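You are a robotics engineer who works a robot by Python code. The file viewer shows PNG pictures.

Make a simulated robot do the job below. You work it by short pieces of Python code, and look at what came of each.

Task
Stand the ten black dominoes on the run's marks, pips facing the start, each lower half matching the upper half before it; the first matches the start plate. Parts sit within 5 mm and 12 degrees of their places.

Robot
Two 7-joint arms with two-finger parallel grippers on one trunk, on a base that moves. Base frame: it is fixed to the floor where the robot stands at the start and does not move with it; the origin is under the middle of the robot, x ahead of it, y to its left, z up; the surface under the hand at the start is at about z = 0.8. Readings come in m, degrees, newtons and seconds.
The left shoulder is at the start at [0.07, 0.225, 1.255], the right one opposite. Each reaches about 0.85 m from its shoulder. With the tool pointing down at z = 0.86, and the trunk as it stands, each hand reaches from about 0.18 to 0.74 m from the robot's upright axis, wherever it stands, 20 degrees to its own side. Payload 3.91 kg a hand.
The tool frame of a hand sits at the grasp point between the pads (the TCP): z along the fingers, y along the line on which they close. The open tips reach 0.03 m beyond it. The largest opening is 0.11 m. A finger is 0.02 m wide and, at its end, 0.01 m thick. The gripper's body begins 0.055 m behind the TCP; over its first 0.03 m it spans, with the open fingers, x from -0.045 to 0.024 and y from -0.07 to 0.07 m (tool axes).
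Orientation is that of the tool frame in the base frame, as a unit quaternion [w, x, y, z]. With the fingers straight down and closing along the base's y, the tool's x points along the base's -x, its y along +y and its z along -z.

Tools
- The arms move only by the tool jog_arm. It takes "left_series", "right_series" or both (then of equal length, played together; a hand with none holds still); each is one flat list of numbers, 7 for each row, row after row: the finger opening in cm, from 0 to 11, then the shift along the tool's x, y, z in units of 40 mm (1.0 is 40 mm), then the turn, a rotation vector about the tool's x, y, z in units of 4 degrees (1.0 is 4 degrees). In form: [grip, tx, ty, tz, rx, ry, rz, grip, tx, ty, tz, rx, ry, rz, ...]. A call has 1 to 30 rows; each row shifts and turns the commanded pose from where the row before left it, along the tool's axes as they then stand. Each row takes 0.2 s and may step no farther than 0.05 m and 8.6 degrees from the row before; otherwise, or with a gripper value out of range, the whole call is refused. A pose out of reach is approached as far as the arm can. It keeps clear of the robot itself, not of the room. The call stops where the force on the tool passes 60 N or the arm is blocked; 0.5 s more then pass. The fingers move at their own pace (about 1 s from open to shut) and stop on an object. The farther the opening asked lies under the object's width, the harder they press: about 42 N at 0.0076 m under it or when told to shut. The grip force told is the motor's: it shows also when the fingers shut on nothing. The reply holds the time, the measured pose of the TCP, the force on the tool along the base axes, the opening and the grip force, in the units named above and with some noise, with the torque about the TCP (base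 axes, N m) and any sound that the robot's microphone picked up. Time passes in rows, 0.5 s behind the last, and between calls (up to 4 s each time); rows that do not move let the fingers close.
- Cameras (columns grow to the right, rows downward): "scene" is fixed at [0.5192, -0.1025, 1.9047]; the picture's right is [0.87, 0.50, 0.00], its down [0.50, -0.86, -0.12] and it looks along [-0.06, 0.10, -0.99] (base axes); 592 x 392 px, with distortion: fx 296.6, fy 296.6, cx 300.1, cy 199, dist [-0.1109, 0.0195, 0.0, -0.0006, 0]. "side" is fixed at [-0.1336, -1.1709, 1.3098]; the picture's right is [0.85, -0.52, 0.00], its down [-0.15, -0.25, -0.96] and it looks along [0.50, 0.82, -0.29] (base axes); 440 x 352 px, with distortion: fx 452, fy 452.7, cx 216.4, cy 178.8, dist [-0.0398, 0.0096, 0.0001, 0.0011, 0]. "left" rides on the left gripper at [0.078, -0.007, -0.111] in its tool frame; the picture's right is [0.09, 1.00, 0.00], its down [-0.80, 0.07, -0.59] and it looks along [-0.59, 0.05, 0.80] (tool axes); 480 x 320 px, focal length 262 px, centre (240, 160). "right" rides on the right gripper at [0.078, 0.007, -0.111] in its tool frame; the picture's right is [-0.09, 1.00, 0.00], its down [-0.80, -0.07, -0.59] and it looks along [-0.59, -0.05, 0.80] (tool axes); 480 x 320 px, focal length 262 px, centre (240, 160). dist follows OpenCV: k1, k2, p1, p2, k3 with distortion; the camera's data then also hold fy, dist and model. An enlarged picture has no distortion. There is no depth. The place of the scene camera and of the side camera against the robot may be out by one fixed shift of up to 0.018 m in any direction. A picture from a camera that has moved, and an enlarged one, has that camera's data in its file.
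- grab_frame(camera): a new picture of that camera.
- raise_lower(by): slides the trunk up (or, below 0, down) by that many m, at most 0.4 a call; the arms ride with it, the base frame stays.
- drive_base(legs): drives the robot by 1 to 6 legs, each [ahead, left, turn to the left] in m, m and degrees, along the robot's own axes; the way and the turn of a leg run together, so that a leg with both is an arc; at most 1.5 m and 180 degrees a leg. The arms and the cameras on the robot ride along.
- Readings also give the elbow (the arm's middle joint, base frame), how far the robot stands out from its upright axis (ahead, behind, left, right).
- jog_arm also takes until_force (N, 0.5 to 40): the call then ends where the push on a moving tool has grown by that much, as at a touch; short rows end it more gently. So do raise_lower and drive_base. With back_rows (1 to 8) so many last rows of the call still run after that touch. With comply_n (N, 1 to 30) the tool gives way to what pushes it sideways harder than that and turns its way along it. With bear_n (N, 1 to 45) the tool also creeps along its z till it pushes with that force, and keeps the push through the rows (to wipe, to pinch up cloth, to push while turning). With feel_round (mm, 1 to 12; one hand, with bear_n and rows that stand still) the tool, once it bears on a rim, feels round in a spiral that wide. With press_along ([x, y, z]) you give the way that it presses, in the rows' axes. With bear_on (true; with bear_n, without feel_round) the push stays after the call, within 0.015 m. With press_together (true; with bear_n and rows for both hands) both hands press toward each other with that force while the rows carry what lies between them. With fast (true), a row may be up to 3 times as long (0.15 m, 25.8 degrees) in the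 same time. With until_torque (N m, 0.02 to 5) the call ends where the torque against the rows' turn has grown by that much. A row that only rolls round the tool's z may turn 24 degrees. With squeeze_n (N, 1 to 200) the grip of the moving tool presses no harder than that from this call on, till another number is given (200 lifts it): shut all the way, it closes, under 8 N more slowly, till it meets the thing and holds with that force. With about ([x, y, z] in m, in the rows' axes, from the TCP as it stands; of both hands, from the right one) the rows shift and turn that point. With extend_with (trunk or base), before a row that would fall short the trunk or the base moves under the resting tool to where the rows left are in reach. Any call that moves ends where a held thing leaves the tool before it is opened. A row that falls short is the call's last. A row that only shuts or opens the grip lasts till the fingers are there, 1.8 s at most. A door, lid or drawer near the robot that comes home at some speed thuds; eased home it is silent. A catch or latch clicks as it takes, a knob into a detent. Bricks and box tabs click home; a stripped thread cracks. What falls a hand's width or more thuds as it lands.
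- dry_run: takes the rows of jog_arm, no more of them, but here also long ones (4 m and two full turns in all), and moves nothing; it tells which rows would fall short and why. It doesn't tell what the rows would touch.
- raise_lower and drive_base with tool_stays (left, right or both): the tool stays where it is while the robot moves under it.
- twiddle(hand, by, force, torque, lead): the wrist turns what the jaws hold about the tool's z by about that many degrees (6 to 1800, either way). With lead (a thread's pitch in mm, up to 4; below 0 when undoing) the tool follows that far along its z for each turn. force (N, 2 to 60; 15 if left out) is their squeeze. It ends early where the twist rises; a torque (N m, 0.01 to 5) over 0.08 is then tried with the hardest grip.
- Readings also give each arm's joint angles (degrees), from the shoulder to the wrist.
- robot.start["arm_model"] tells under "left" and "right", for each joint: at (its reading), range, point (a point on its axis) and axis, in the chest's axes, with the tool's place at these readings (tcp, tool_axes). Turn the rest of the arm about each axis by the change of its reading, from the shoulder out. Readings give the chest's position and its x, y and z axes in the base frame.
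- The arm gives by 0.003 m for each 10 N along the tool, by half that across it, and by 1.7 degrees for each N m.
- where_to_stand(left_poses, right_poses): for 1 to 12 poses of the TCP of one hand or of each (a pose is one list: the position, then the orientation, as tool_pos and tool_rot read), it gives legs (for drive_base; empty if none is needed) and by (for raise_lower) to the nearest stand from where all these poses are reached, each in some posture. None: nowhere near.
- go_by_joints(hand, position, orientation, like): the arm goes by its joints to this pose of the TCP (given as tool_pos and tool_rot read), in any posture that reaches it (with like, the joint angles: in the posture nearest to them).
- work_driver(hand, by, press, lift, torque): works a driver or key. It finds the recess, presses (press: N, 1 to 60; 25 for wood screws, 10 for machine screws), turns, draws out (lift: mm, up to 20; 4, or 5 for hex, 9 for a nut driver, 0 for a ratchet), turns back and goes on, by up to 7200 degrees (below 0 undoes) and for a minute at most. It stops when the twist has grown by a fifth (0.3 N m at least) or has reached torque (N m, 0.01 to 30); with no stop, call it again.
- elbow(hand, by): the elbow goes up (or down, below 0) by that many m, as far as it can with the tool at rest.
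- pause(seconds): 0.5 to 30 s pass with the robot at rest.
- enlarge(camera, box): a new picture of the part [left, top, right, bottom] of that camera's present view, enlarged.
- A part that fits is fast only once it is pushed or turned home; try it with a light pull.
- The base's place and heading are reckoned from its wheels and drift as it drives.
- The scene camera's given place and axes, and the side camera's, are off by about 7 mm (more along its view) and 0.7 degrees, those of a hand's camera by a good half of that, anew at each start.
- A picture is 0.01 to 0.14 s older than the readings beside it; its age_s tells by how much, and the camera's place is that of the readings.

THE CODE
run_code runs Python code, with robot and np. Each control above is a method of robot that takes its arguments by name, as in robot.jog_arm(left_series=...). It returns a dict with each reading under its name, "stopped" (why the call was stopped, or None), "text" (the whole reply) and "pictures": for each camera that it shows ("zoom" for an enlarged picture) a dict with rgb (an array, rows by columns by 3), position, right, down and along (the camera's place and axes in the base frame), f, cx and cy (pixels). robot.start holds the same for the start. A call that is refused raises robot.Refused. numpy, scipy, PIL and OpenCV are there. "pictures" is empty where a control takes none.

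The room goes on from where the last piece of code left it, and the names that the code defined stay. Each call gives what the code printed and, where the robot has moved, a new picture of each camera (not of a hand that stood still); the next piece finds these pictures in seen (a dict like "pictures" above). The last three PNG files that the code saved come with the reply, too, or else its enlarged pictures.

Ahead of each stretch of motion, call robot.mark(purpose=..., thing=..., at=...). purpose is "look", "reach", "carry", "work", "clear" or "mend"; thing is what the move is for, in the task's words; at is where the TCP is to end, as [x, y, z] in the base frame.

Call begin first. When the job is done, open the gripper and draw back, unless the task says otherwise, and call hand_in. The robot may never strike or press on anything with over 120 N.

Request:
begin()

```text
The code runs in /workdir/runs/start0.
t: 0.0
left_tool_pos: [0.4918, 0.2487, 1.0397]
left_tool_rot: [0.0, 0.0, 1.0, -0.001]
left_ft_force: [0.6, 0.2, 0.0]
left_torque: [0.0, -0.02, 0.0]
left_opening: 0.1101
left_finger_force: 0.1
left_joint angles: [112.6, 48.4, -110.7, 100.3, -83.8, 13.8, 140.0]
left_elbow: [0.2711, 0.4358, 1.3267]
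right_tool_pos: [0.4806, -0.1743, 1.1555]
right_tool_rot: [0.0, 0.0, 1.0, 0.0]
right_ft_force: [-0.9, -0.3, 0.9]
right_torque: [0.0, 0.02, 0.0]
right_opening: 0.1102
right_finger_force: 0.0
right_joint angles: [132.8, 34.2, -117.0, 99.9, -83.8, 33.6, 149.1]
right_elbow: [0.2639, -0.38, 1.4223]
trunk travel left (down, up): [-0.75, 0.19]
robot x, y, heading: [-0.0012, -0.001, 0.2]
stands out: [0.544, 0.265, 0.514, 0.455]
chest position: [0.0046, 0.0011, 1.2545]
chest axes: [[1.0, 0.0, -0.0043], [0.0, 1.0, -0.0004], [0.0043, 0.0004, 1.0]]
at 0 s; pictures: scene, right, left, side
```

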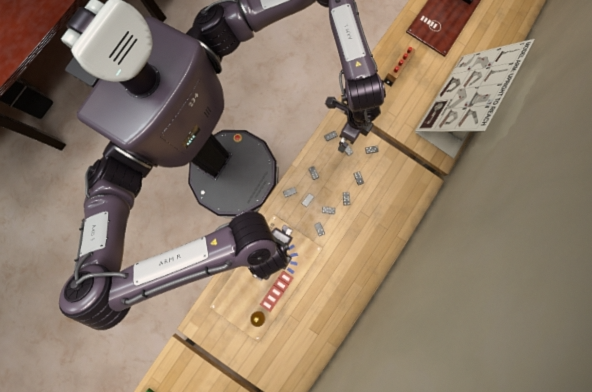

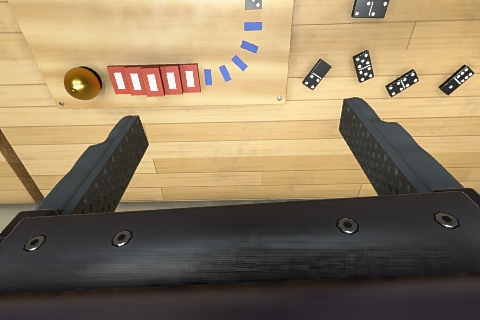

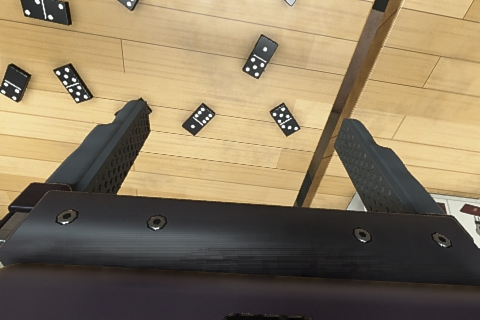

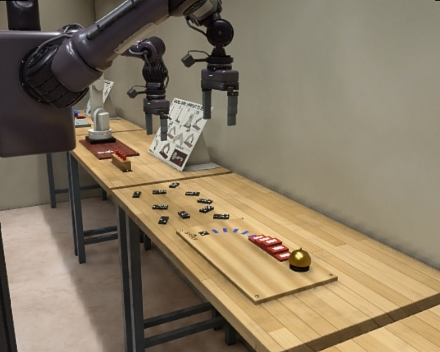

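```python
import json
from PIL import Image
print(robot.start.keys())
print(robot.start['arm_model'])
for k,p in robot.start['pictures'].items():
    print(k,{a:b for a,b in p.items() if a!='rgb'})
def save(p,name):
    Image.fromarray(p['rgb']).save(name)
z1=robot.enlarge(camera='scene',box=[270,120,400,250]); 
print(z1['text'])
print({a:b for a,b in z1['pictures']['zoom'].items() if a!='rgb'}, z1['pictures']['zoom']['rgb'].shape)
z2=robot.enlarge(camera='side',box=[170,210,330,290]);
z3=robot.enlarge(camera='right',box=[150,0,310,107]);
```

```text
dict_keys(['stopped', 'text', 't', 'left_tool_pos', 'left_tool_rot', 'left_ft_force', 'left_torque', 'left_opening', 'left_finger_force', 'left_joint angles', 'left_elbow', 'right_tool_pos', 'right_tool_rot', 'right_ft_force', 'right_torque', 'right_opening', 'right_finger_force', 'right_joint angles', 'right_elbow', 'trunk travel left (down, up)', 'robot x, y, heading', 'stands out', 'chest position', 'chest axes', 'pictures', 'arm_model'])
{'left': {'at': [112.56, 48.36, -110.71, 100.29, -83.8, 13.79, 140.0], 'range': [[-66.0, 170.0], [-23.0, 147.0], [-147.0, 147.0], [2.0, 144.0], [-84.0, 84.0], [-115.0, 115.0], [-172.0, 172.0]], 'point': [[0.0646, 0.1545, 0.0005], [0.0646, 0.2245, 0.0006], [0.1197, 0.2918, 0.0238], [0.264, 0.4362, 0.0768], [0.4668, 0.2364, 0.0531], [0.481, 0.2479, -0.0197], [0.4814, 0.2479, -0.0747]], 'axis': [[0.0, -1.0, -0.0004], [-0.3876, -0.0004, 0.9218], [-0.6125, -0.7472, -0.2578], [0.1189, 0.2353, -0.9646], [-0.7422, -0.6242, -0.2438], [-0.6428, 0.766, -0.0044], [-0.0072, -0.0003, 1.0]], 'slides': [False, False, False, False, False, False, False], 'tcp': [0.4824, 0.248, -0.2097], 'tool_axes': [[-1.0, -0.0001, -0.0072], [-0.0001, 1.0, 0.0003], [0.0072, 0.0003, -1.0]]}, 'right': {'at': [132.84, 34.24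, -117.0, 99.88, -83.78, 33.57, 149.1], 'range': [[-66.0, 170.0], [-23.0, 147.0], [-147.0, 147.0], [2.0, 144.0], [-84.0, 84.0], [-115.0, 115.0], [-172.0, 172.0]], 'point': [[0.0646, -0.1555, 0.0004], [0.0646, -0.2255, 0.0004], [0.119, -0.2761, 0.0512], [0.2593, -0.3796, 0.17], [0.4339, -0.1538, 0.1566], [0.4699, -0.1751, 0.0944], [0.4703, -0.1751, 0.0394]], 'axis': [[0.0, -1.0, -0.0004], [0.6831, 0.0003, -0.7304], [0.6038, -0.5628, 0.5645], [-0.4221, 0.375, 0.8254], [0.7108, -0.4281, 0.558], [0.5136, 0.858, 0.0041], [0.0073, 0.0004, -1.0]], 'slides': [False, False, False, False, False, False, False], 'tcp': [0.4713, -0.175, -0.0956], 'tool_axes': [[-1.0, 0.0, -0.0073], [0.0, 1.0, 0.0004], [0.0073, 0.0004, -1.0]]}}
scene {'position': array([ 0.5192, -0.1025,  1.9047]), 'right': array([0.8666, 0.499 , 0.    ]), 'down': array([ 0.4954, -0.8604, -0.1193]), 'along': array([-0.0596,  0.1034, -0.9929]), 'f': 296.6, 'cx': 300.1, 'cy': 199.0, 'fy': 296.6, 'dist': array([-0.1109,  0.0195,  0.    , -0.0006,  0.    ]), 'model': 'radial', 'age_s': 0.048}
right {'position': array([ 0.4022, -0.1671,  1.2651]), 'right': array([8.770e-02, 9.961e-01, 4.000e-04]), 'down': array([ 0.802 , -0.0708,  0.593 ]), 'along': array([ 0.5908, -0.0516, -0.8051]), 'f': 261.5, 'cx': 240.0, 'cy': 160.0, 'age_s': 0.042}
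left {'position': array([0.4131, 0.2413, 1.153 ]), 'right': array([-8.810e-02,  9.961e-01, -5.000e-04]), 'down': array([0.802 , 0.0712, 0.593 ]), 'along': array([ 0.5907,  0.0518, -0.8052]), 'f': 261.5, 'cx': 240.0, 'cy': 160.0, 'age_s': 0.042}
side {'position': array([-0.1336, -1.1709,  1.3098]), 'right': array([ 0.855 , -0.5186,  0.    ]), 'down': array([-0.1489, -0.2454, -0.9579]), 'along': array([ 0.4968,  0.819 , -0.2871]), 'f': 452.0, 'cx': 216.4, 'cy': 178.8, 'fy': 452.7, 'dist': array([-0.0398,  0.0096,  0.0001,  0.0011,  0.    ]), 'model': 'radial', 'age_s': 0.027}
2.96 times; it has an f, cx and cy of its own
{'position': array([ 0.5192, -0.1025,  1.9047]), 'right': array([0.8666, 0.499 , 0.    ]), 'down': array([ 0.4954, -0.8604, -0.1193]), 'along': array([-0.0596,  0.1034, -0.9929]), 'f': 878.6, 'cx': 189.6, 'cy': 239.0, 'age_s': 0.048} (393, 592, 3)
at 0 s; pictures: 002_zoom.png, 003_zoom.png, 004_zoom.png
```

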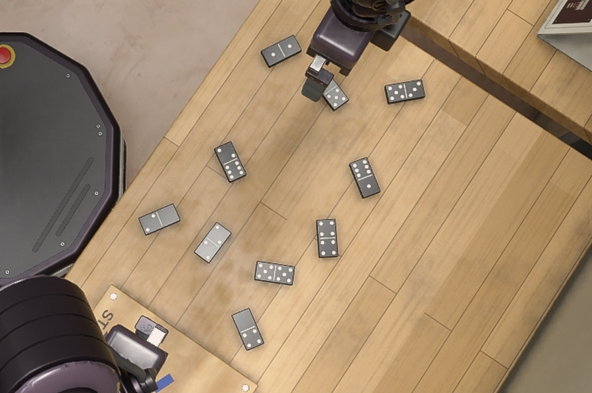

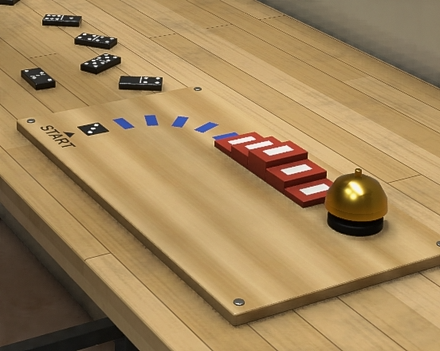

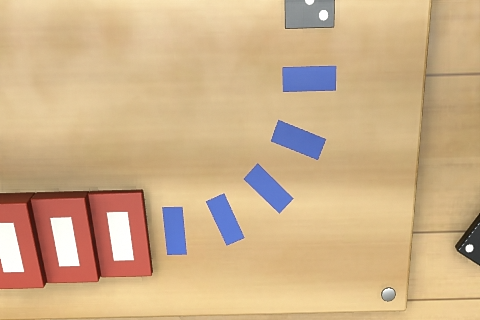

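```python
Z={}
def zoom(cam,box,name=None):
    z=robot.enlarge(camera=cam,box=box); p=z['pictures']['zoom']
    if name: Z[name]=p
    return p
a=zoom('scene',[275,165,365,245],'sA')
b=zoom('scene',[310,120,390,190],'sB')
c=zoom('side',[180,215,260,265],'dA')
```

```text
at 0 s; pictures: 005_zoom.png, 006_zoom.png, 007_zoom.png
```

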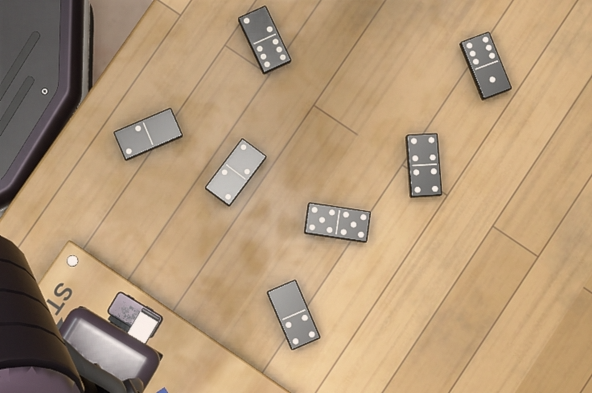

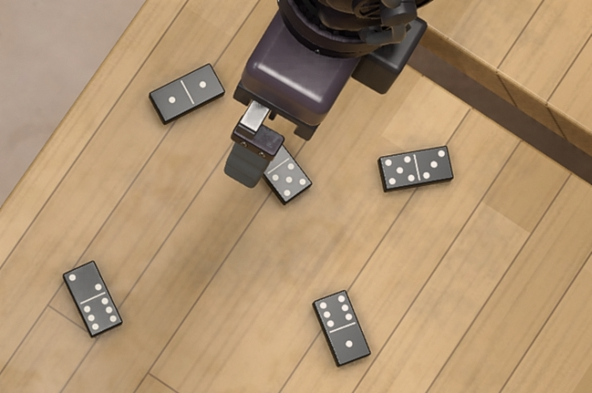

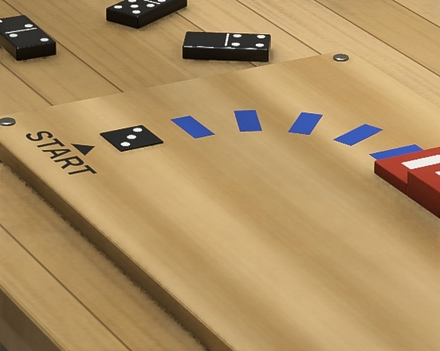

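```python
a=zoom('left',[170,20,320,150],'lA')
b=zoom('right',[60,30,220,130],'rA')
c=zoom('side',[235,220,320,285],'dB')
```

```text
at 0 s; pictures: 008_zoom.png, 009_zoom.png, 010_zoom.png
```

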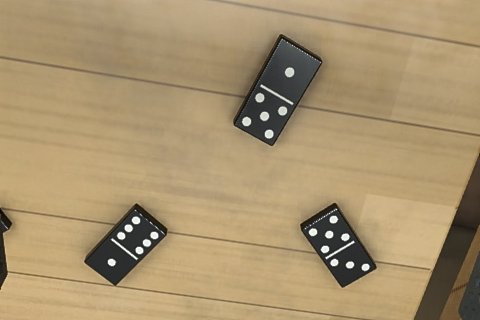

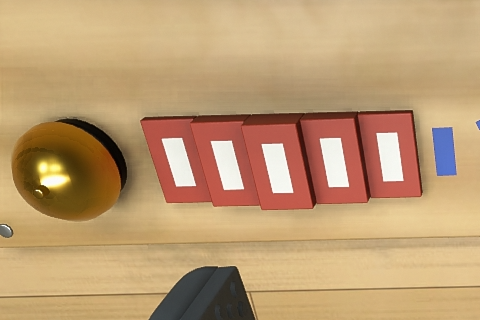

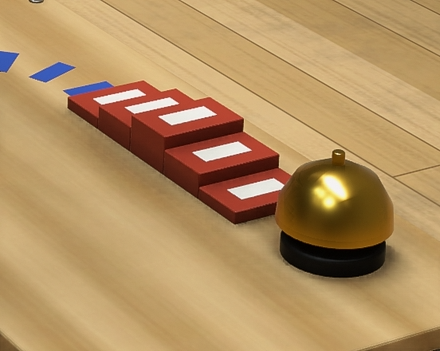

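```python
a=zoom('side',[170,40,270,140],'dF')
b=zoom('side',[125,75,200,150],'dF2')
c=zoom('left',[30,80,190,200],'lF')
```

```text
at 0 s; pictures: 011_zoom.png, 012_zoom.png, 013_zoom.png
```

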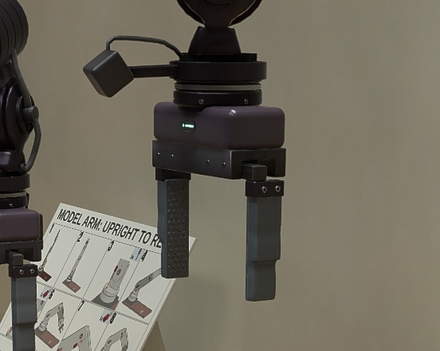

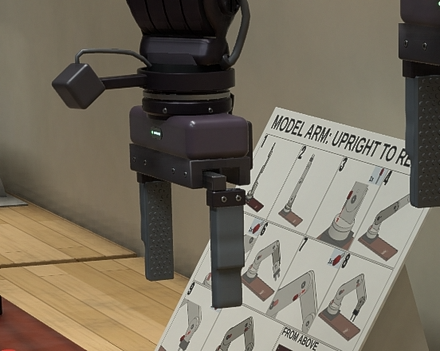

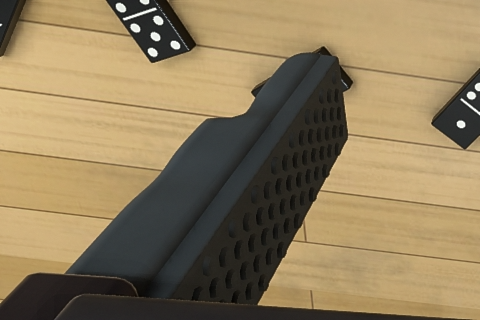

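```python
import cv2, pickle
from scipy.spatial.transform import Rotation as Rot
from scipy.optimize import least_squares
def camR(p): 
    M=np.array([p['right'],p['down'],p['along']],float).T
    U,S,Vt=np.linalg.svd(M); return U@Vt
def ray(p,uv):
    uv=np.atleast_2d(np.array(uv,float))
    if 'dist' in p and p['dist'] is not None:
        K=np.array([[p['f'],0,p['cx']],[0,p.get('fy',p['f']),p['cy']],[0,0,1]])
        n=cv2.undistortPoints(uv.reshape(-1,1,2),K,np.array(p['dist'])).reshape(-1,2)
    else: n=(uv-[p['cx'],p['cy']])/p['f']
    return np.c_[n,np.ones(len(n))]@camR(p).T
def onz(p,uv,z):
    d=ray(p,uv); return p['position']+d*((z-p['position'][2])/d[:,2])[:,None]
def proj(p,X):
    X=np.atleast_2d(X); c=(X-p['position'])@camR(p); n=c[:,:2]/c[:,2:]
    if 'dist' in p and p['dist'] is not None:
        k1,k2,p1,p2,k3=p['dist']; r2=(n**2).sum(1); x,y=n.T; s=1+k1*r2+k2*r2**2
        n=np.c_[x*s+2*p1*x*y+p2*(r2+2*x*x), y*s+p1*(r2+2*y*y)+2*p2*x*y]
    return n*[p['f'],p.get('fy',p['f'])]+[p['cx'],p['cy']]
def tri(obs):
    A=np.zeros((3,3));b=np.zeros(3)
    for p,uv in obs:
        d=ray(p,uv)[0]; d/=np.linalg.norm(d); M=np.eye(3)-np.outer(d,d); A+=M;b+=M@p['position']
    X=np.linalg.solve(A,b); return X,[np.round(proj(p,X)[0]-uv,1) for p,uv in obs]
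P0=robot.start['pictures']
print('B pip1',tri([(Z['lA'],(289.5,72.5)),(Z['lA'],(289.5,72.5)),(Z['sB'],(281,160))]) if 0 else '')
print('B 5c',tri([(Z['lA'],(264.5,116.5)),(Z['sB'],(290.5,180))]))
print('E 1',tri([(Z['lA'],(111.5,262)),(Z['sB'],(349,344))]))
print('C 5c',tri([(Z['lA'],(329.5,234.5)),(Z['sB'],(400,170.5))]))
print('screw',tri([(Z['dA'],(341,57)),(P0['right'],(281,99))]))
print('screw2',tri([(Z['dA'],(7,121)),(Z['sA'],(72.5,260.5))]))
for n,p,uv in [('A','sB',(186,92)),('B','sB',(283,168)),('C','sB',(416,168)),('D','sB',(93,298)),('E','sB',(341,327)),('F','sA',(148,133)),('G','sA',(236,172)),('H','sA',(423,165)),('I','sA',(338,221)),('J','sA',(293,314))]:
    print(n,onz(Z[p],uv,0.81).round(4))
```

```text
B pip1 
B 5c (array([0.52551417, 0.27320986, 0.77758578]), [array([1.6, 1.9]), array([-1.8,  0.7])])
E 1 (array([0.61717634, 0.18597374, 0.79633824]), [array([0.3, 0.3]), array([-0.4,  0.1])])
C 5c (array([0.59102327, 0.31940494, 0.78361956]), [array([-3.2, -1.9]), array([ 2.6, -2.2])])
screw (array([ 0.60743509, -0.10582608,  0.79549315]), [array([ 4.4, -1.5]), array([ 0.5, -1.3])])
screw2 (array([ 0.40327167, -0.09663573,  0.79760803]), [array([5.2, 0.4]), array([-1.8, -3. ])])
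A [[0.4329 0.2823 0.81  ]]
B [[0.5176 0.2684 0.81  ]]
C [[0.5973 0.3143 0.81  ]]
D [[0.4489 0.1232 0.81  ]]
E [[0.6058 0.1903 0.81  ]]
F [[0.4075 0.0149 0.81  ]]
G [[0.4808 0.0224 0.81  ]]
H [[0.6019 0.0983 0.81  ]]
I [[0.5666 0.0285 0.81  ]]
J [[ 0.5716 -0.0497  0.81  ]]
at 0 s; pictures: none, as the robot has not moved
```

```python
SZ={'scene':(592,392),'side':(440,352),'left':(480,320),'right':(480,320)}
def zoom_at(cam,X,pic=None,mag=6.0):
    p=pic if pic is not None else robot.grab_frame(camera=cam)['pictures'][cam]
    W,H=SZ[cam]; u,v=proj(p,np.array(X,float))[0]
    if not(0<=u<W and 0<=v<H): return None
    w,h=W/mag,H/mag
    l=min(max(u-w/2,0),W-w); t=min(max(v-h/2,0),H-h)
    return robot.enlarge(camera=cam,box=[int(round(l)),int(round(t)),int(round(l+w)),int(round(t+h))])['pictures']['zoom']
rough={'A':(0.4329,0.2823),'B':(0.5176,0.2684),'C':(0.5973,0.3143),'D':(0.4489,0.1232),'E':(0.6058,0.1903),'F':(0.4075,0.0149),'G':(0.4808,0.0224),'H':(0.6019,0.0983),'I':(0.5666,0.0285),'J':(0.5716,-0.0497)}
V0={}
for n,xy in rough.items():
    for cam in SZ:
        p=zoom_at(cam,[xy[0],xy[1],0.80],P0[cam])
        if p is not None: V0[(n,cam)]=p
def rect(p,c,z,half=0.045,res=0.0004):
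    g=np.arange(-half,half,res); 
    X,Y=np.meshgrid(c[0]+g,c[1]-g)
    uv=proj(p,np.c_[X.ravel(),Y.ravel(),np.full(X.size,z)]).astype(np.float32)
    return cv2.remap(p['rgb'],uv[:,0].reshape(X.shape),uv[:,1].reshape(X.shape),cv2.INTER_LINEAR)
rows=[]
for cam in SZ:
    rows.append(np.hstack([rect(V0[(n,cam)],rough[n],0.80,0.04,0.0005) if (n,cam) in V0 else np.zeros((160,160,3),np.uint8) for n in rough]))
Image.fromarray(np.vstack(rows)).save('m.png')
```

```text
at 0 s; pictures: m.png
```

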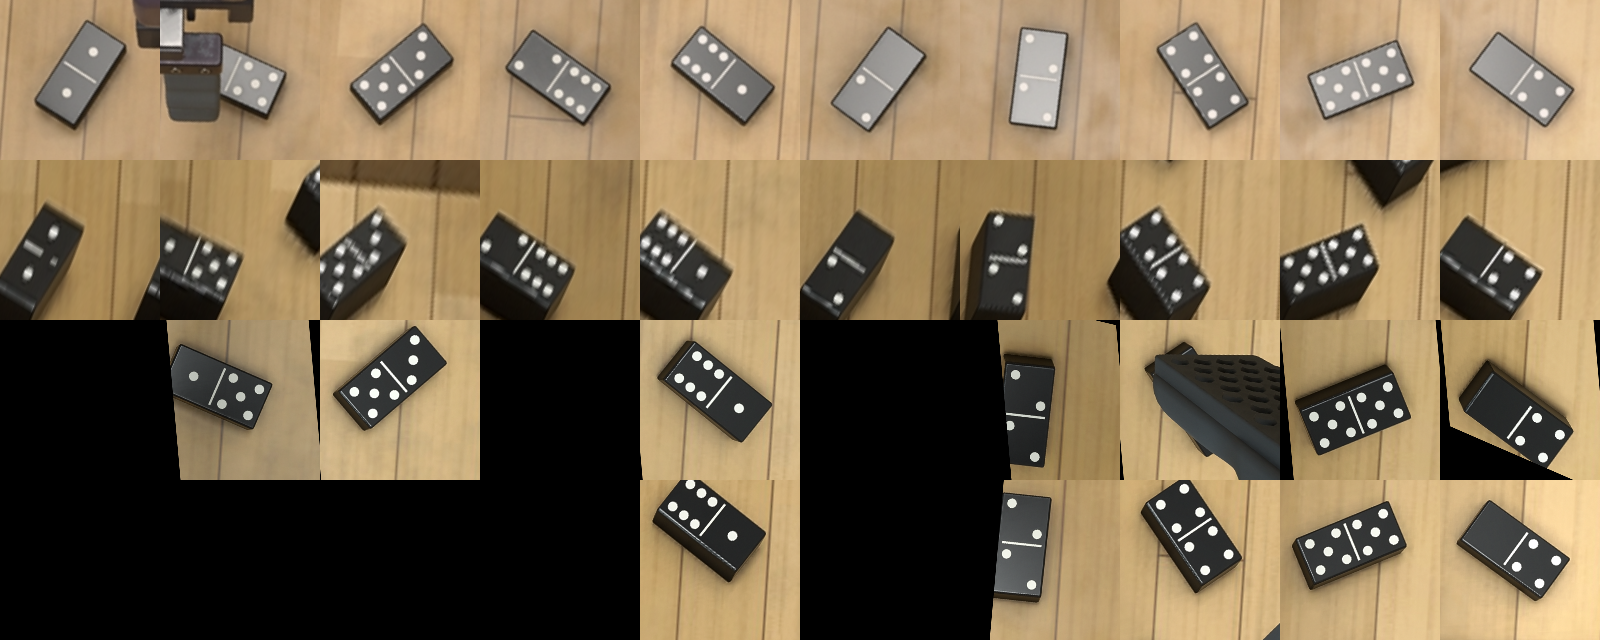

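```python
from scipy import ndimage as ndi
PAT={0:[],1:[(0,0)],2:[(1,1),(-1,-1)],3:[(1,1),(0,0),(-1,-1)],4:[(1,1),(1,-1),(-1,1),(-1,-1)],5:[(1,1),(1,-1),(-1,1),(-1,-1),(0,0)],6:[(1,1),(1,-1),(-1,1),(-1,-1),(0,1),(0,-1)]}
# lower, upper, direction of the upper half (deg)
DOM={'C':(3,5,-141),'I':(5,5,-159),'B':(5,1,157),'A':(1,1,-123),'E':(1,6,142),'D':(6,2,146),'G':(2,2,85),'F':(2,0,54),'J':(0,4,-36),'H':(4,4,122)}
ORDER=['C','I','B','A','E','D','G','F','J','H']
def pips_local(n,h=0.012,s=0.0066):
    lo,up=DOM[n][:2]
    return np.array([(-h+a*s,b*s,0) for a,b in PAT[lo]]+[(h+a*s,b*s,0) for a,b in PAT[up]])
def Rz(a): return Rot.from_euler('z',a,degrees=True).as_matrix()
def find_pips(p,X,Rd,search=0.02,pr=0.0022,tol=0.0025):
    """X: predicted pip positions (N,3); Rd: face axes. returns {index: uv}"""
    im=p['rgb'].astype(float); H,W=im.shape[:2]
    uv=proj(p,X); c=X.mean(0)
    J=np.array([(proj(p,c+Rd[:,i]*1e-3)-proj(p,c))[0]/1e-3 for i in (0,1)]).T
    area=abs(np.linalg.det(J))*np.pi*pr**2; Ji=np.linalg.inv(J)
    sc=np.linalg.svd(J)[1][0]
    g=cv2.GaussianBlur(im.min(2),(0,0),0.6)
    k=int(sc*pr*3.2)|1; k=max(k,5)
    bg=cv2.morphologyEx(g,cv2.MORPH_OPEN,cv2.getStructuringElement(cv2.MORPH_ELLIPSE,(k,k)))
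    th=g-bg
    mx=cv2.dilate(th,np.ones((k,k)))
    m=(th>0.5*mx)&(mx>30)
    lab,N=ndi.label(m); B=[]
    for i,sl in enumerate(ndi.find_objects(lab)):
        mm=lab[sl]==i+1; a=mm.sum()
        if not(0.45*area<a<1.9*area): continue
        if sl[0].start<=1 or sl[1].start<=1 or sl[0].stop>=H-1 or sl[1].stop>=W-1: continue
        yy,xx=np.nonzero(mm); q=np.c_[xx+sl[1].start,yy+sl[0].start].astype(float)
        ev=np.linalg.eigvalsh(np.cov((q@Ji.T).T))
        if ev[1]>2.2*ev[0]: continue
        w=np.minimum(th[sl][mm]/mx[sl][mm],0.9)-0.4
        B.append((q*w[:,None]).sum(0)/w.sum())
    if not B: return {}
    B=np.array(B); best=(0,1e9,{})
    for i in range(len(uv)):
        for b in B:
            d=b-uv[i]
            if np.linalg.norm(d)/sc>search: continue
            D=np.linalg.norm(((uv+d)[:,None]-B[None])@Ji.T,axis=2)
            j=D.argmin(1); ok=D.min(1)<tol
            cost=np.linalg.norm(d)/sc*0.1+D.min(1)[ok].mean()
            if (ok.sum(),-cost)>(best[0],-best[1]): best=(ok.sum(),cost,{int(t):B[j[t]] for t in np.nonzero(ok)[0]})
    return best[2]
def draw(p,pts,pred=None):
    im=p['rgb'].copy()
    for q in pts: cv2.drawMarker(im,tuple(int(round(t)) for t in q),(255,0,0),cv2.MARKER_CROSS,7,1)
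    if pred is not None:
        for q in pred: cv2.circle(im,tuple(int(round(t)) for t in q),2,(0,255,0),-1)
    return im
def crop(im,c,h=80):
    im=cv2.copyMakeBorder(im,2*h,2*h,2*h,2*h,cv2.BORDER_CONSTANT); u,v=int(np.clip(c[0],-h,im.shape[1]-3*h-1))+2*h,int(np.clip(c[1],-h,im.shape[0]-3*h-1))+2*h
    o=np.zeros((2*h,2*h,3),np.uint8); t=im[v-h:v+h,u-h:u+h]; o[:t.shape[0],:t.shape[1]]=t
    return o
DET0={}
rows=[]
for cam in SZ:
    r=[]
    for n in rough:
        if (n,cam) not in V0: r.append(np.zeros((160,160,3),np.uint8)); continue
        p=V0[(n,cam)]; Rd=Rz(DOM[n][2]); X=np.array([*rough[n],0.80])+pips_local(n)@Rd.T
        d=find_pips(p,X,Rd,search=0.025,tol=0.004 if cam=='side' else 0.0025); DET0[(n,cam)]=d
        c=np.mean(list(d.values()),0) if d else proj(p,X).mean(0)
        r.append(crop(draw(p,d.values()),c))
        print(n,cam,len(d),len(X),end='; ')
    rows.append(np.hstack(r))
Image.fromarray(np.vstack(rows)).save('m.png')
```

```text
A scene 2 2; B scene 5 6; C scene 8 8; D scene 8 8; E scene 7 7; F scene 2 2; G scene 4 4; H scene 8 8; I scene 10 10; J scene 4 4; A side 2 2; B side 6 6; C side 6 8; D side 8 8; E side 7 7; F side 2 2; G side 4 4; H side 8 8; I side 10 10; J side 4 4; B left 6 6; C left 8 8; E left 7 7; G left 3 4; H left 1 8; I left 10 10; J left 4 4; E right 7 7; G right 4 4; H right 8 8; I right 10 10; J right 4 4;
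at 0 s; pictures: m.png
```

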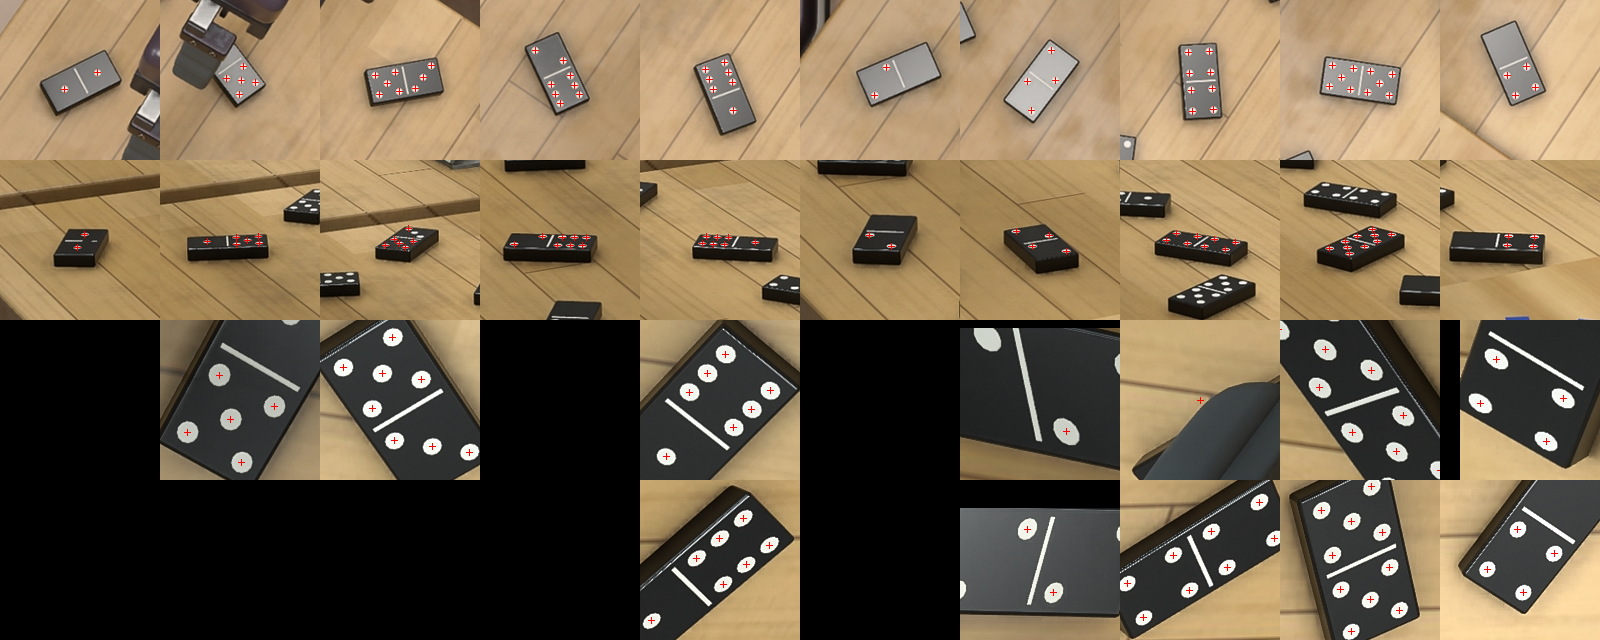

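```python
del DET0[('H','left')]; del DET0[('C','side')]
pr=P0['right']
mk_uv=[(253,26),(249.3,46.5),(239.5,62.7),(225,73.2),(208.2,77),(189.8,79),(171.7,80.3),(152.5,83),(135.6,82),(119.5,81)]
mz=[0.802]*5+[0.810,0.818,0.826,0.818,0.810]
MK0=np.array([onz(pr,uv,z)[0] for uv,z in zip(mk_uv,mz)]); print(MK0.round(4))
myaw=[0,-22.5,-45,-67.5,-90,-90,-90,-90,-90,-90]
def mark_corners(c,yaw,a=0.005,b=0.0125):
    return np.array(c)+np.array([(a,b,0),(a,-b,0),(-a,-b,0),(-a,b,0)])@Rz(yaw).T
def find_quad(p,X,blue,search=0.012):
    im=p['rgb'].astype(float); H,W=im.shape[:2]
    uv=proj(p,X); c=uv.mean(0); area=abs(cv2.contourArea(uv.astype(np.float32)))
    sc=p['f']/np.linalg.norm(X.mean(0)-p['position'])
    if blue: g=(im[...,2]-im[...,0]); m=g>-5
    else: g=im[...,1]; m=(im[...,1]>0.8*im[...,0])&(im[...,2]>0.75*im[...,0])&(im[...,1]>110)
    g=cv2.GaussianBlur(g,(0,0),0.8)
    m=cv2.morphologyEx(m.astype(np.uint8),cv2.MORPH_OPEN,np.ones((3,3)))
    lab,N=ndi.label(m); best=None
    for i,sl in enumerate(ndi.find_objects(lab)):
        mm=lab==i+1; a=mm.sum()
        if not(0.65*area<a<1.5*area): continue
        if sl[0].start<=2 or sl[1].start<=2 or sl[0].stop>=H-2 or sl[1].stop>=W-2: continue
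        yy,xx=np.nonzero(mm); cc=np.array([xx.mean(),yy.mean()]); d=np.linalg.norm(cc-c)
        if d/sc<search and (best is None or d<best[0]): best=(d,cc)
    if best is None: return None
    q=uv+(best[1]-c); cc=best[1]
    for it in range(3):
        L=[];rr=max(3,sc*0.002/(it+1))
        for i in range(4):
            a,b=q[i],q[(i+1)%4]; t=(b-a)/np.linalg.norm(b-a); nn=np.array([-t[1],t[0]])
            if nn@((a+b)/2-cc)<0: nn=-nn
            ss=np.arange(-rr,rr+0.01,0.25); pts=[]
            for f in np.linspace(0.2,0.8,15):
                o=a+(b-a)*f; s=o+ss[:,None]*nn
                v=ndi.map_coordinates(g,[s[:,1],s[:,0]],order=1,mode='nearest'); dv=-np.gradient(v); dv=np.maximum(dv-0.4*dv.max(),0)
                if dv.sum()<=0: continue
                pts.append(o+nn*(dv@ss)/dv.sum())
            if len(pts)<8: return None
            pts=np.array(pts); mu=pts.mean(0); n2=np.linalg.svd(pts-mu)[2][1]; L.append((*n2,-n2@mu))
            if it==2 and np.std((pts-mu)@n2)>0.9: return None
        q=np.array([(lambda x:x[:2]/x[2])(np.cross(L[i-1],L[i])) for i in range(4)])
    return q
MV0={};MD0={};rows=[]
off={'right':np.zeros(3),'scene':np.zeros(3),'side':np.zeros(3)}
for cam in ['right','scene','side']:
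    r=[]
    for i in range(10):
        p=zoom_at(cam,MK0[i],P0[cam]); MV0[(i,cam)]=p
        X=mark_corners(MK0[i],myaw[i]); q=find_quad(p,X,i<5,0.016)
        if q is not None: MD0[(i,cam)]=q
        r.append(crop(draw(p,q if q is not None else [],proj(p,X)),proj(p,X).mean(0)))
    rows.append(np.hstack(r))
Image.fromarray(np.vstack(rows)).save('m.png')
```

```text
[[ 0.4791 -0.1528  0.802 ]
 [ 0.5093 -0.1608  0.802 ]
 [ 0.5341 -0.1794  0.802 ]
 [ 0.5499 -0.2065  0.802 ]
 [ 0.554  -0.2372  0.802 ]
 [ 0.552  -0.2688  0.81  ]
 [ 0.5489 -0.2987  0.818 ]
 [ 0.548  -0.3303  0.826 ]
 [ 0.5463 -0.362   0.818 ]
 [ 0.5446 -0.3933  0.81  ]]
at 0 s; pictures: m.png
```

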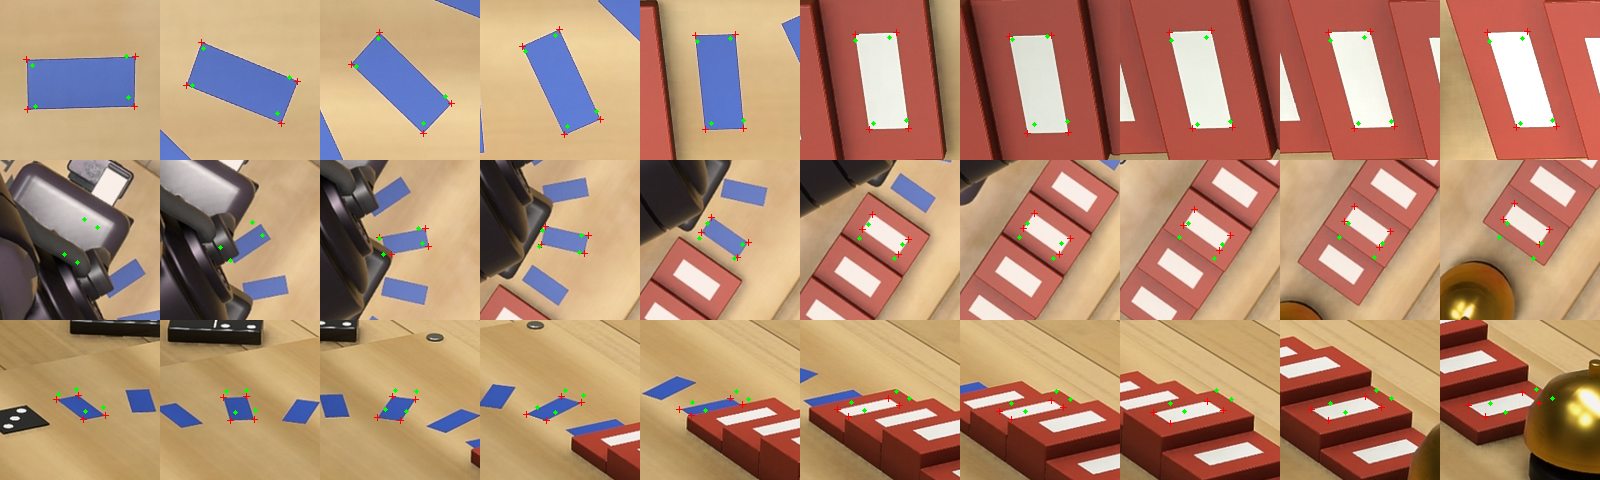

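```python
for k in [(4,'side'),(5,'side'),(6,'side'),(9,'side'),(2,'scene')]: MD0.pop(k,None)
# observations: dict(cam, view id, picture geometry, kind, id, local index, uv)
def geo(p): return {k:v for k,v in p.items() if k!='rgb'}
OBS=[]
for (n,cam),d in DET0.items():
    if d: OBS.append(dict(cam=cam,view=cam+'0',p=geo(V0[(n,cam)]),kind='dom',id=n,idx=list(d.keys()),uv=np.array(list(d.values()))))
for (i,cam),q in MD0.items():
    OBS.append(dict(cam=cam,view=cam+'0',p=geo(MV0[(i,cam)]),kind='mark',id=i,idx=[0,1,2,3],uv=q))
S={'zd':np.array([0.795]),'hs':np.array([0.012,0.0066]),'ab':np.array([0.0057,0.0138]),'zb':np.array([0.797]),'zs':np.array([0.805,0.813,0.821,0.813,0.805])}
for cam in SZ: S['c_'+cam]=np.zeros(6)
for n in rough: S['d_'+n]=np.array([*rough[n],DOM[n][2]])
for i in range(10): S['m_%d'%i]=np.array([*MK0[i][:2],myaw[i]])
def corr(p,cam,S_,view=None):
    c=S_['c_'+cam].copy()
    if view is not None and 'v_'+view in S_: c=c+S_['v_'+view]
    Rm=camR(p); q=dict(p); q['position']=p['position']+Rm@c[:3]
    R2=Rm@Rot.from_rotvec(np.radians(c[3:])).as_matrix(); q['right'],q['down'],q['along']=R2.T
    return q
def mark_z(S_,i): return S_['zb'][0] if i<5 else S_['zs'][i-5]
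def model_pts(o,S_):
    if o['kind']=='dom':
        x,y,a=S_['d_'+o['id']]; return (np.array([x,y,S_['zd'][0]])+pips_local(o['id'],*S_['hs'])@Rz(a).T)[o['idx']]
    if o['kind']=='mark':
        x,y,a=S_['m_%d'%o['id']]; return mark_corners([x,y,mark_z(S_,o['id'])],a,*S_['ab'])[o['idx']]
    if o['kind']=='pt': return S_['p_'+o['id']][None]
EXTRA=[]
from scipy.sparse import lil_matrix
def solve(verbose=True,vs=(0.0003,0.06)):
    global S,COV,KEYS
    for o in OBS:
        if o['cam'] in('left','right'): S.setdefault('v_'+o['view'],np.zeros(6))
    keys=list(S); ofs=np.cumsum([0]+[len(S[k]) for k in keys]); KEYS=dict(zip(keys,ofs))
    def un(x): return {k:x[ofs[i]:ofs[i+1]] for i,k in enumerate(keys)}
    blocks=[]
    for o in OBS:
        dep=['c_'+o['cam']]+(['v_'+o['view']] if 'v_'+o['view'] in S else [])
        dep+={'dom':['d_%s'%o['id'],'zd','hs'],'mark':['m_%s'%o['id'],'ab','zb','zs'],'pt':['p_%s'%o['id']]}[o['kind']]
        blocks.append((dep,lambda S_,o=o:((proj(corr(o['p'],o['cam'],S_,o['view']),model_pts(o,S_))-o['uv'])/o.get('sig',0.7)).ravel(),True))
    for k in keys:
        if k.startswith('c_'):
            sg=np.array([.003]*3+[.35]*3) if k[2:] in('left','right') else np.array([.01,.01,.014,.6,.6,.6])
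            blocks.append(([k],lambda S_,k=k,sg=sg:S_[k]/sg,False))
        if k.startswith('v_'): blocks.append(([k],lambda S_,k=k:S_[k]/np.array([vs[0]]*3+[vs[1]]*3),False))
    for dep,f in EXTRA: blocks.append((dep,f,False))
    x=np.concatenate([S[k] for k in keys]).astype(float)
    for it in range(15):
        Hh=np.zeros((len(x),len(x)));g=np.zeros(len(x)); S_=un(x); cost=0
        for dep,f,rob in blocks:
            r=np.atleast_1d(f(S_)); w=1/(1+(r/2.5)**2) if (rob and it>2) else np.ones(len(r))
            cols=[KEYS[k]+j for k in dep for j in range(len(S[k]))]; Jb=np.zeros((len(r),len(cols)))
            for a,cx in enumerate(cols):
                x[cx]+=1e-6; Jb[:,a]=(np.atleast_1d(f(S_))-r)/1e-6; x[cx]-=1e-6
            Hh[np.ix_(cols,cols)]+=Jb.T@(Jb*w[:,None]); g[cols]+=Jb.T@(w*r); cost+=w@r**2
        dx=-np.linalg.solve(Hh+1e-6*np.eye(len(x)),g); x=x+dx
        if it>3 and abs(dx@g)<0.02: break
    S={k:v.copy() for k,v in un(x).items()}; COV=np.linalg.inv(Hh+1e-6*np.eye(len(x)))
    if verbose:
        rv={}
        for o,(dep,f,_) in zip(OBS,blocks): rv.setdefault(o['view'],[]).extend(f(S)*o.get('sig',0.7))
        print('rms',{k:round(float(np.sqrt(np.mean(np.square(v)))),2) for k,v in rv.items()})
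def show(pref):
    for k in S:
        if k.startswith(pref): print(k,np.round(S[k],4),'+-',np.round(np.sqrt(np.diag(COV))[KEYS[k]:KEYS[k]+len(S[k])],4))
np.set_printoptions(suppress=True,linewidth=170)
solve(); show('')
```

```text
rms {'scene0': 0.11, 'side0': 0.16, 'left0': 0.06, 'right0': 0.12}
zd [0.8147] +- [0.0035]
hs [0.0122 0.0068] +- [0.0001 0.    ]
ab [0.0058 0.0138] +- [0.     0.0001]
zb [0.8183] +- [0.0035]
zs [0.8258 0.8324 0.8394 0.8323 0.8257] +- [0.0035 0.0035 0.0033 0.0034 0.0035]
c_scene [-0.0086 -0.0064 -0.0207 -0.0436 -0.026  -0.8172] +- [0.0048 0.0039 0.0053 0.1806 0.2373 0.1887]
c_side [-0.0115 -0.011  -0.0021  0.2999  0.4357 -0.3509] +- [0.0047 0.003  0.0089 0.0467 0.1807 0.0698]
c_left [-0.0009 -0.0005 -0.0002  0.115   0.0352 -0.165 ] +- [0.0026 0.0023 0.0022 0.1386 0.1399 0.1588]
c_right [ 0.0004  0.0006  0.0027  0.1603 -0.1296  0.0321] +- [0.0024 0.0022 0.0021 0.1546 0.1357 0.1596]
d_A [   0.419     0.2863 -122.1631] +- [0.0024 0.0029 1.0512]
d_B [  0.5007   0.2727 156.6257] +- [0.0024 0.0028 0.334 ]
d_C [   0.5847    0.3215 -139.2846] +- [0.0028 0.0031 0.2935]
d_D [  0.4362   0.1245 145.2077] +- [0.0022 0.0023 0.5822]
d_E [  0.5958   0.1955 141.2676] +- [0.0027 0.0026 0.2992]
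d_F [ 0.3962  0.0136 53.9091] +- [0.0022 0.0021 1.2743]
d_G [ 0.4701  0.0229 83.6924] +- [0.0022 0.0021 0.2462]
d_H [  0.5929   0.1025 123.9798] +- [0.0026 0.0023 0.3158]
d_I [   0.5575    0.0295 -157.7774] +- [0.0024 0.0022 0.2378]
d_J [  0.5641  -0.0491 -36.2769] +- [0.0025 0.0022 0.3876]
m_0 [ 0.4773 -0.1537 -3.6054] +- [0.0023 0.0024 0.3455]
m_1 [  0.5064  -0.1614 -25.6306] +- [0.0023 0.0024 0.359 ]
m_2 [  0.5303  -0.1795 -48.6707] +- [0.0024 0.0025 0.3752]
m_3 [  0.5452  -0.2055 -71.6721] +- [0.0025 0.0026 0.3692]
m_4 [  0.549   -0.2352 -93.6526] +- [0.0025 0.0027 0.3994]
m_5 [  0.5469  -0.2651 -93.6037] +- [0.0025 0.0028 0.3965]
m_6 [  0.5451  -0.2951 -93.6551] +- [0.0025 0.003  0.3912]
m_7 [  0.5432  -0.3251 -93.5878] +- [0.0026 0.0031 0.3676]
m_8 [  0.5413  -0.355  -93.6679] +- [0.0026 0.0033 0.3695]
m_9 [  0.5393  -0.3848 -93.6294] +- [0.0026 0.0035 0.4004]
v_left0 [-0.     -0.     -0.      0.0034  0.001  -0.0048] +- [0.0003 0.0003 0.0003 0.0593 0.0593 0.0593]
v_right0 [ 0.      0.      0.      0.0047 -0.0038  0.0009] +- [0.0003 0.0003 0.0003 0.0593 0.0592 0.0593]
at 0 s; pictures: none, as the robot has not moved
```

```python
for o in OBS: o['sig']=0.25
solve(); show('z'); show('hs'); show('c_')
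def box_pts(c,Rd,L,W,T):
    return np.array(c)+np.array([(a*L/2,b*W/2,-t*T) for t in(0,1) for a,b in[(1,1),(1,-1),(-1,-1),(-1,1)]])@Rd.T
def draw_box(p,X,up=2,col=(255,0,0)):
    im=cv2.resize(p['rgb'],None,fx=up,fy=up,interpolation=cv2.INTER_CUBIC); uv=(proj(p,X)+0.5)*up-0.5
    for q in uv: cv2.drawMarker(im,tuple(int(round(t)) for t in q),col,cv2.MARKER_CROSS,9,1)
    return im
ims=[]
for n,cam in [('E','left'),('I','left')]:
    p=corr(V0[(n,cam)],cam,S,cam+'0'); x,y,a=S['d_'+n]
    im=draw_box(p,box_pts([x,y,S['zd'][0]],Rz(a),0.048,0.024,0.008))
    ims.append((255*(im/255.)**0.6).astype(np.uint8))
Image.fromarray(np.hstack(ims)).save('m.png')
ims=[]
for n,cam in [('J','side'),('D','side')]:
    p=corr(V0[(n,cam)],cam,S,cam+'0'); x,y,a=S['d_'+n]
    im=draw_box(p,box_pts([x,y,S['zd'][0]],Rz(a),0.048,0.024,0.008),4)[450:950,550:1250]
    ims.append((255*(im/255.)**0.6).astype(np.uint8))
Image.fromarray(np.hstack(ims)).save('m2.png')
sc=corr(P0['scene'],'scene',S)
g=rect(sc,(0.4,0),0.807,0.9,0.002); 
for t in np.arange(-0.4,1.31,0.1):
    u=int((t+0.5)/0.002); cv2.line(g,(u,0),(u,12),(255,0,0)); cv2.putText(g,'%.1f'%t,(u-10,25),0,0.4,(255,0,0))
for t in np.arange(-0.8,0.81,0.1):
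    v=int((0.9-t)/0.002); cv2.line(g,(0,v),(12,v),(255,0,0)); cv2.putText(g,'%.1f'%t,(14,v+4),0,0.4,(255,0,0))
Image.fromarray(g).save('m3.png')
```

```text
rms {'scene0': 0.11, 'side0': 0.16, 'left0': 0.05, 'right0': 0.12}
zd [0.8146] +- [0.0034]
zb [0.8183] +- [0.0034]
zs [0.8258 0.8325 0.8394 0.8323 0.8256] +- [0.0034 0.0034 0.0033 0.0034 0.0034]
hs [0.0122 0.0068] +- [0.0001 0.    ]
c_scene [-0.0109 -0.0083 -0.0205 -0.1516  0.0883 -0.831 ] +- [0.0029 0.0025 0.0053 0.0771 0.1115 0.1845]
c_side [-0.0117 -0.0111 -0.0022  0.2963  0.4455 -0.3594] +- [0.0046 0.0028 0.0088 0.0179 0.1776 0.0553]
c_left [-0.0009 -0.0007 -0.0001  0.0893  0.0316 -0.1671] +- [0.0026 0.0022 0.0022 0.0789 0.1246 0.1565]
c_right [ 0.0004  0.001   0.0028  0.2043 -0.1406  0.0324] +- [0.0024 0.0021 0.0021 0.0855 0.1239 0.1568]
at 0 s; pictures: m.png, m2.png, m3.png
```

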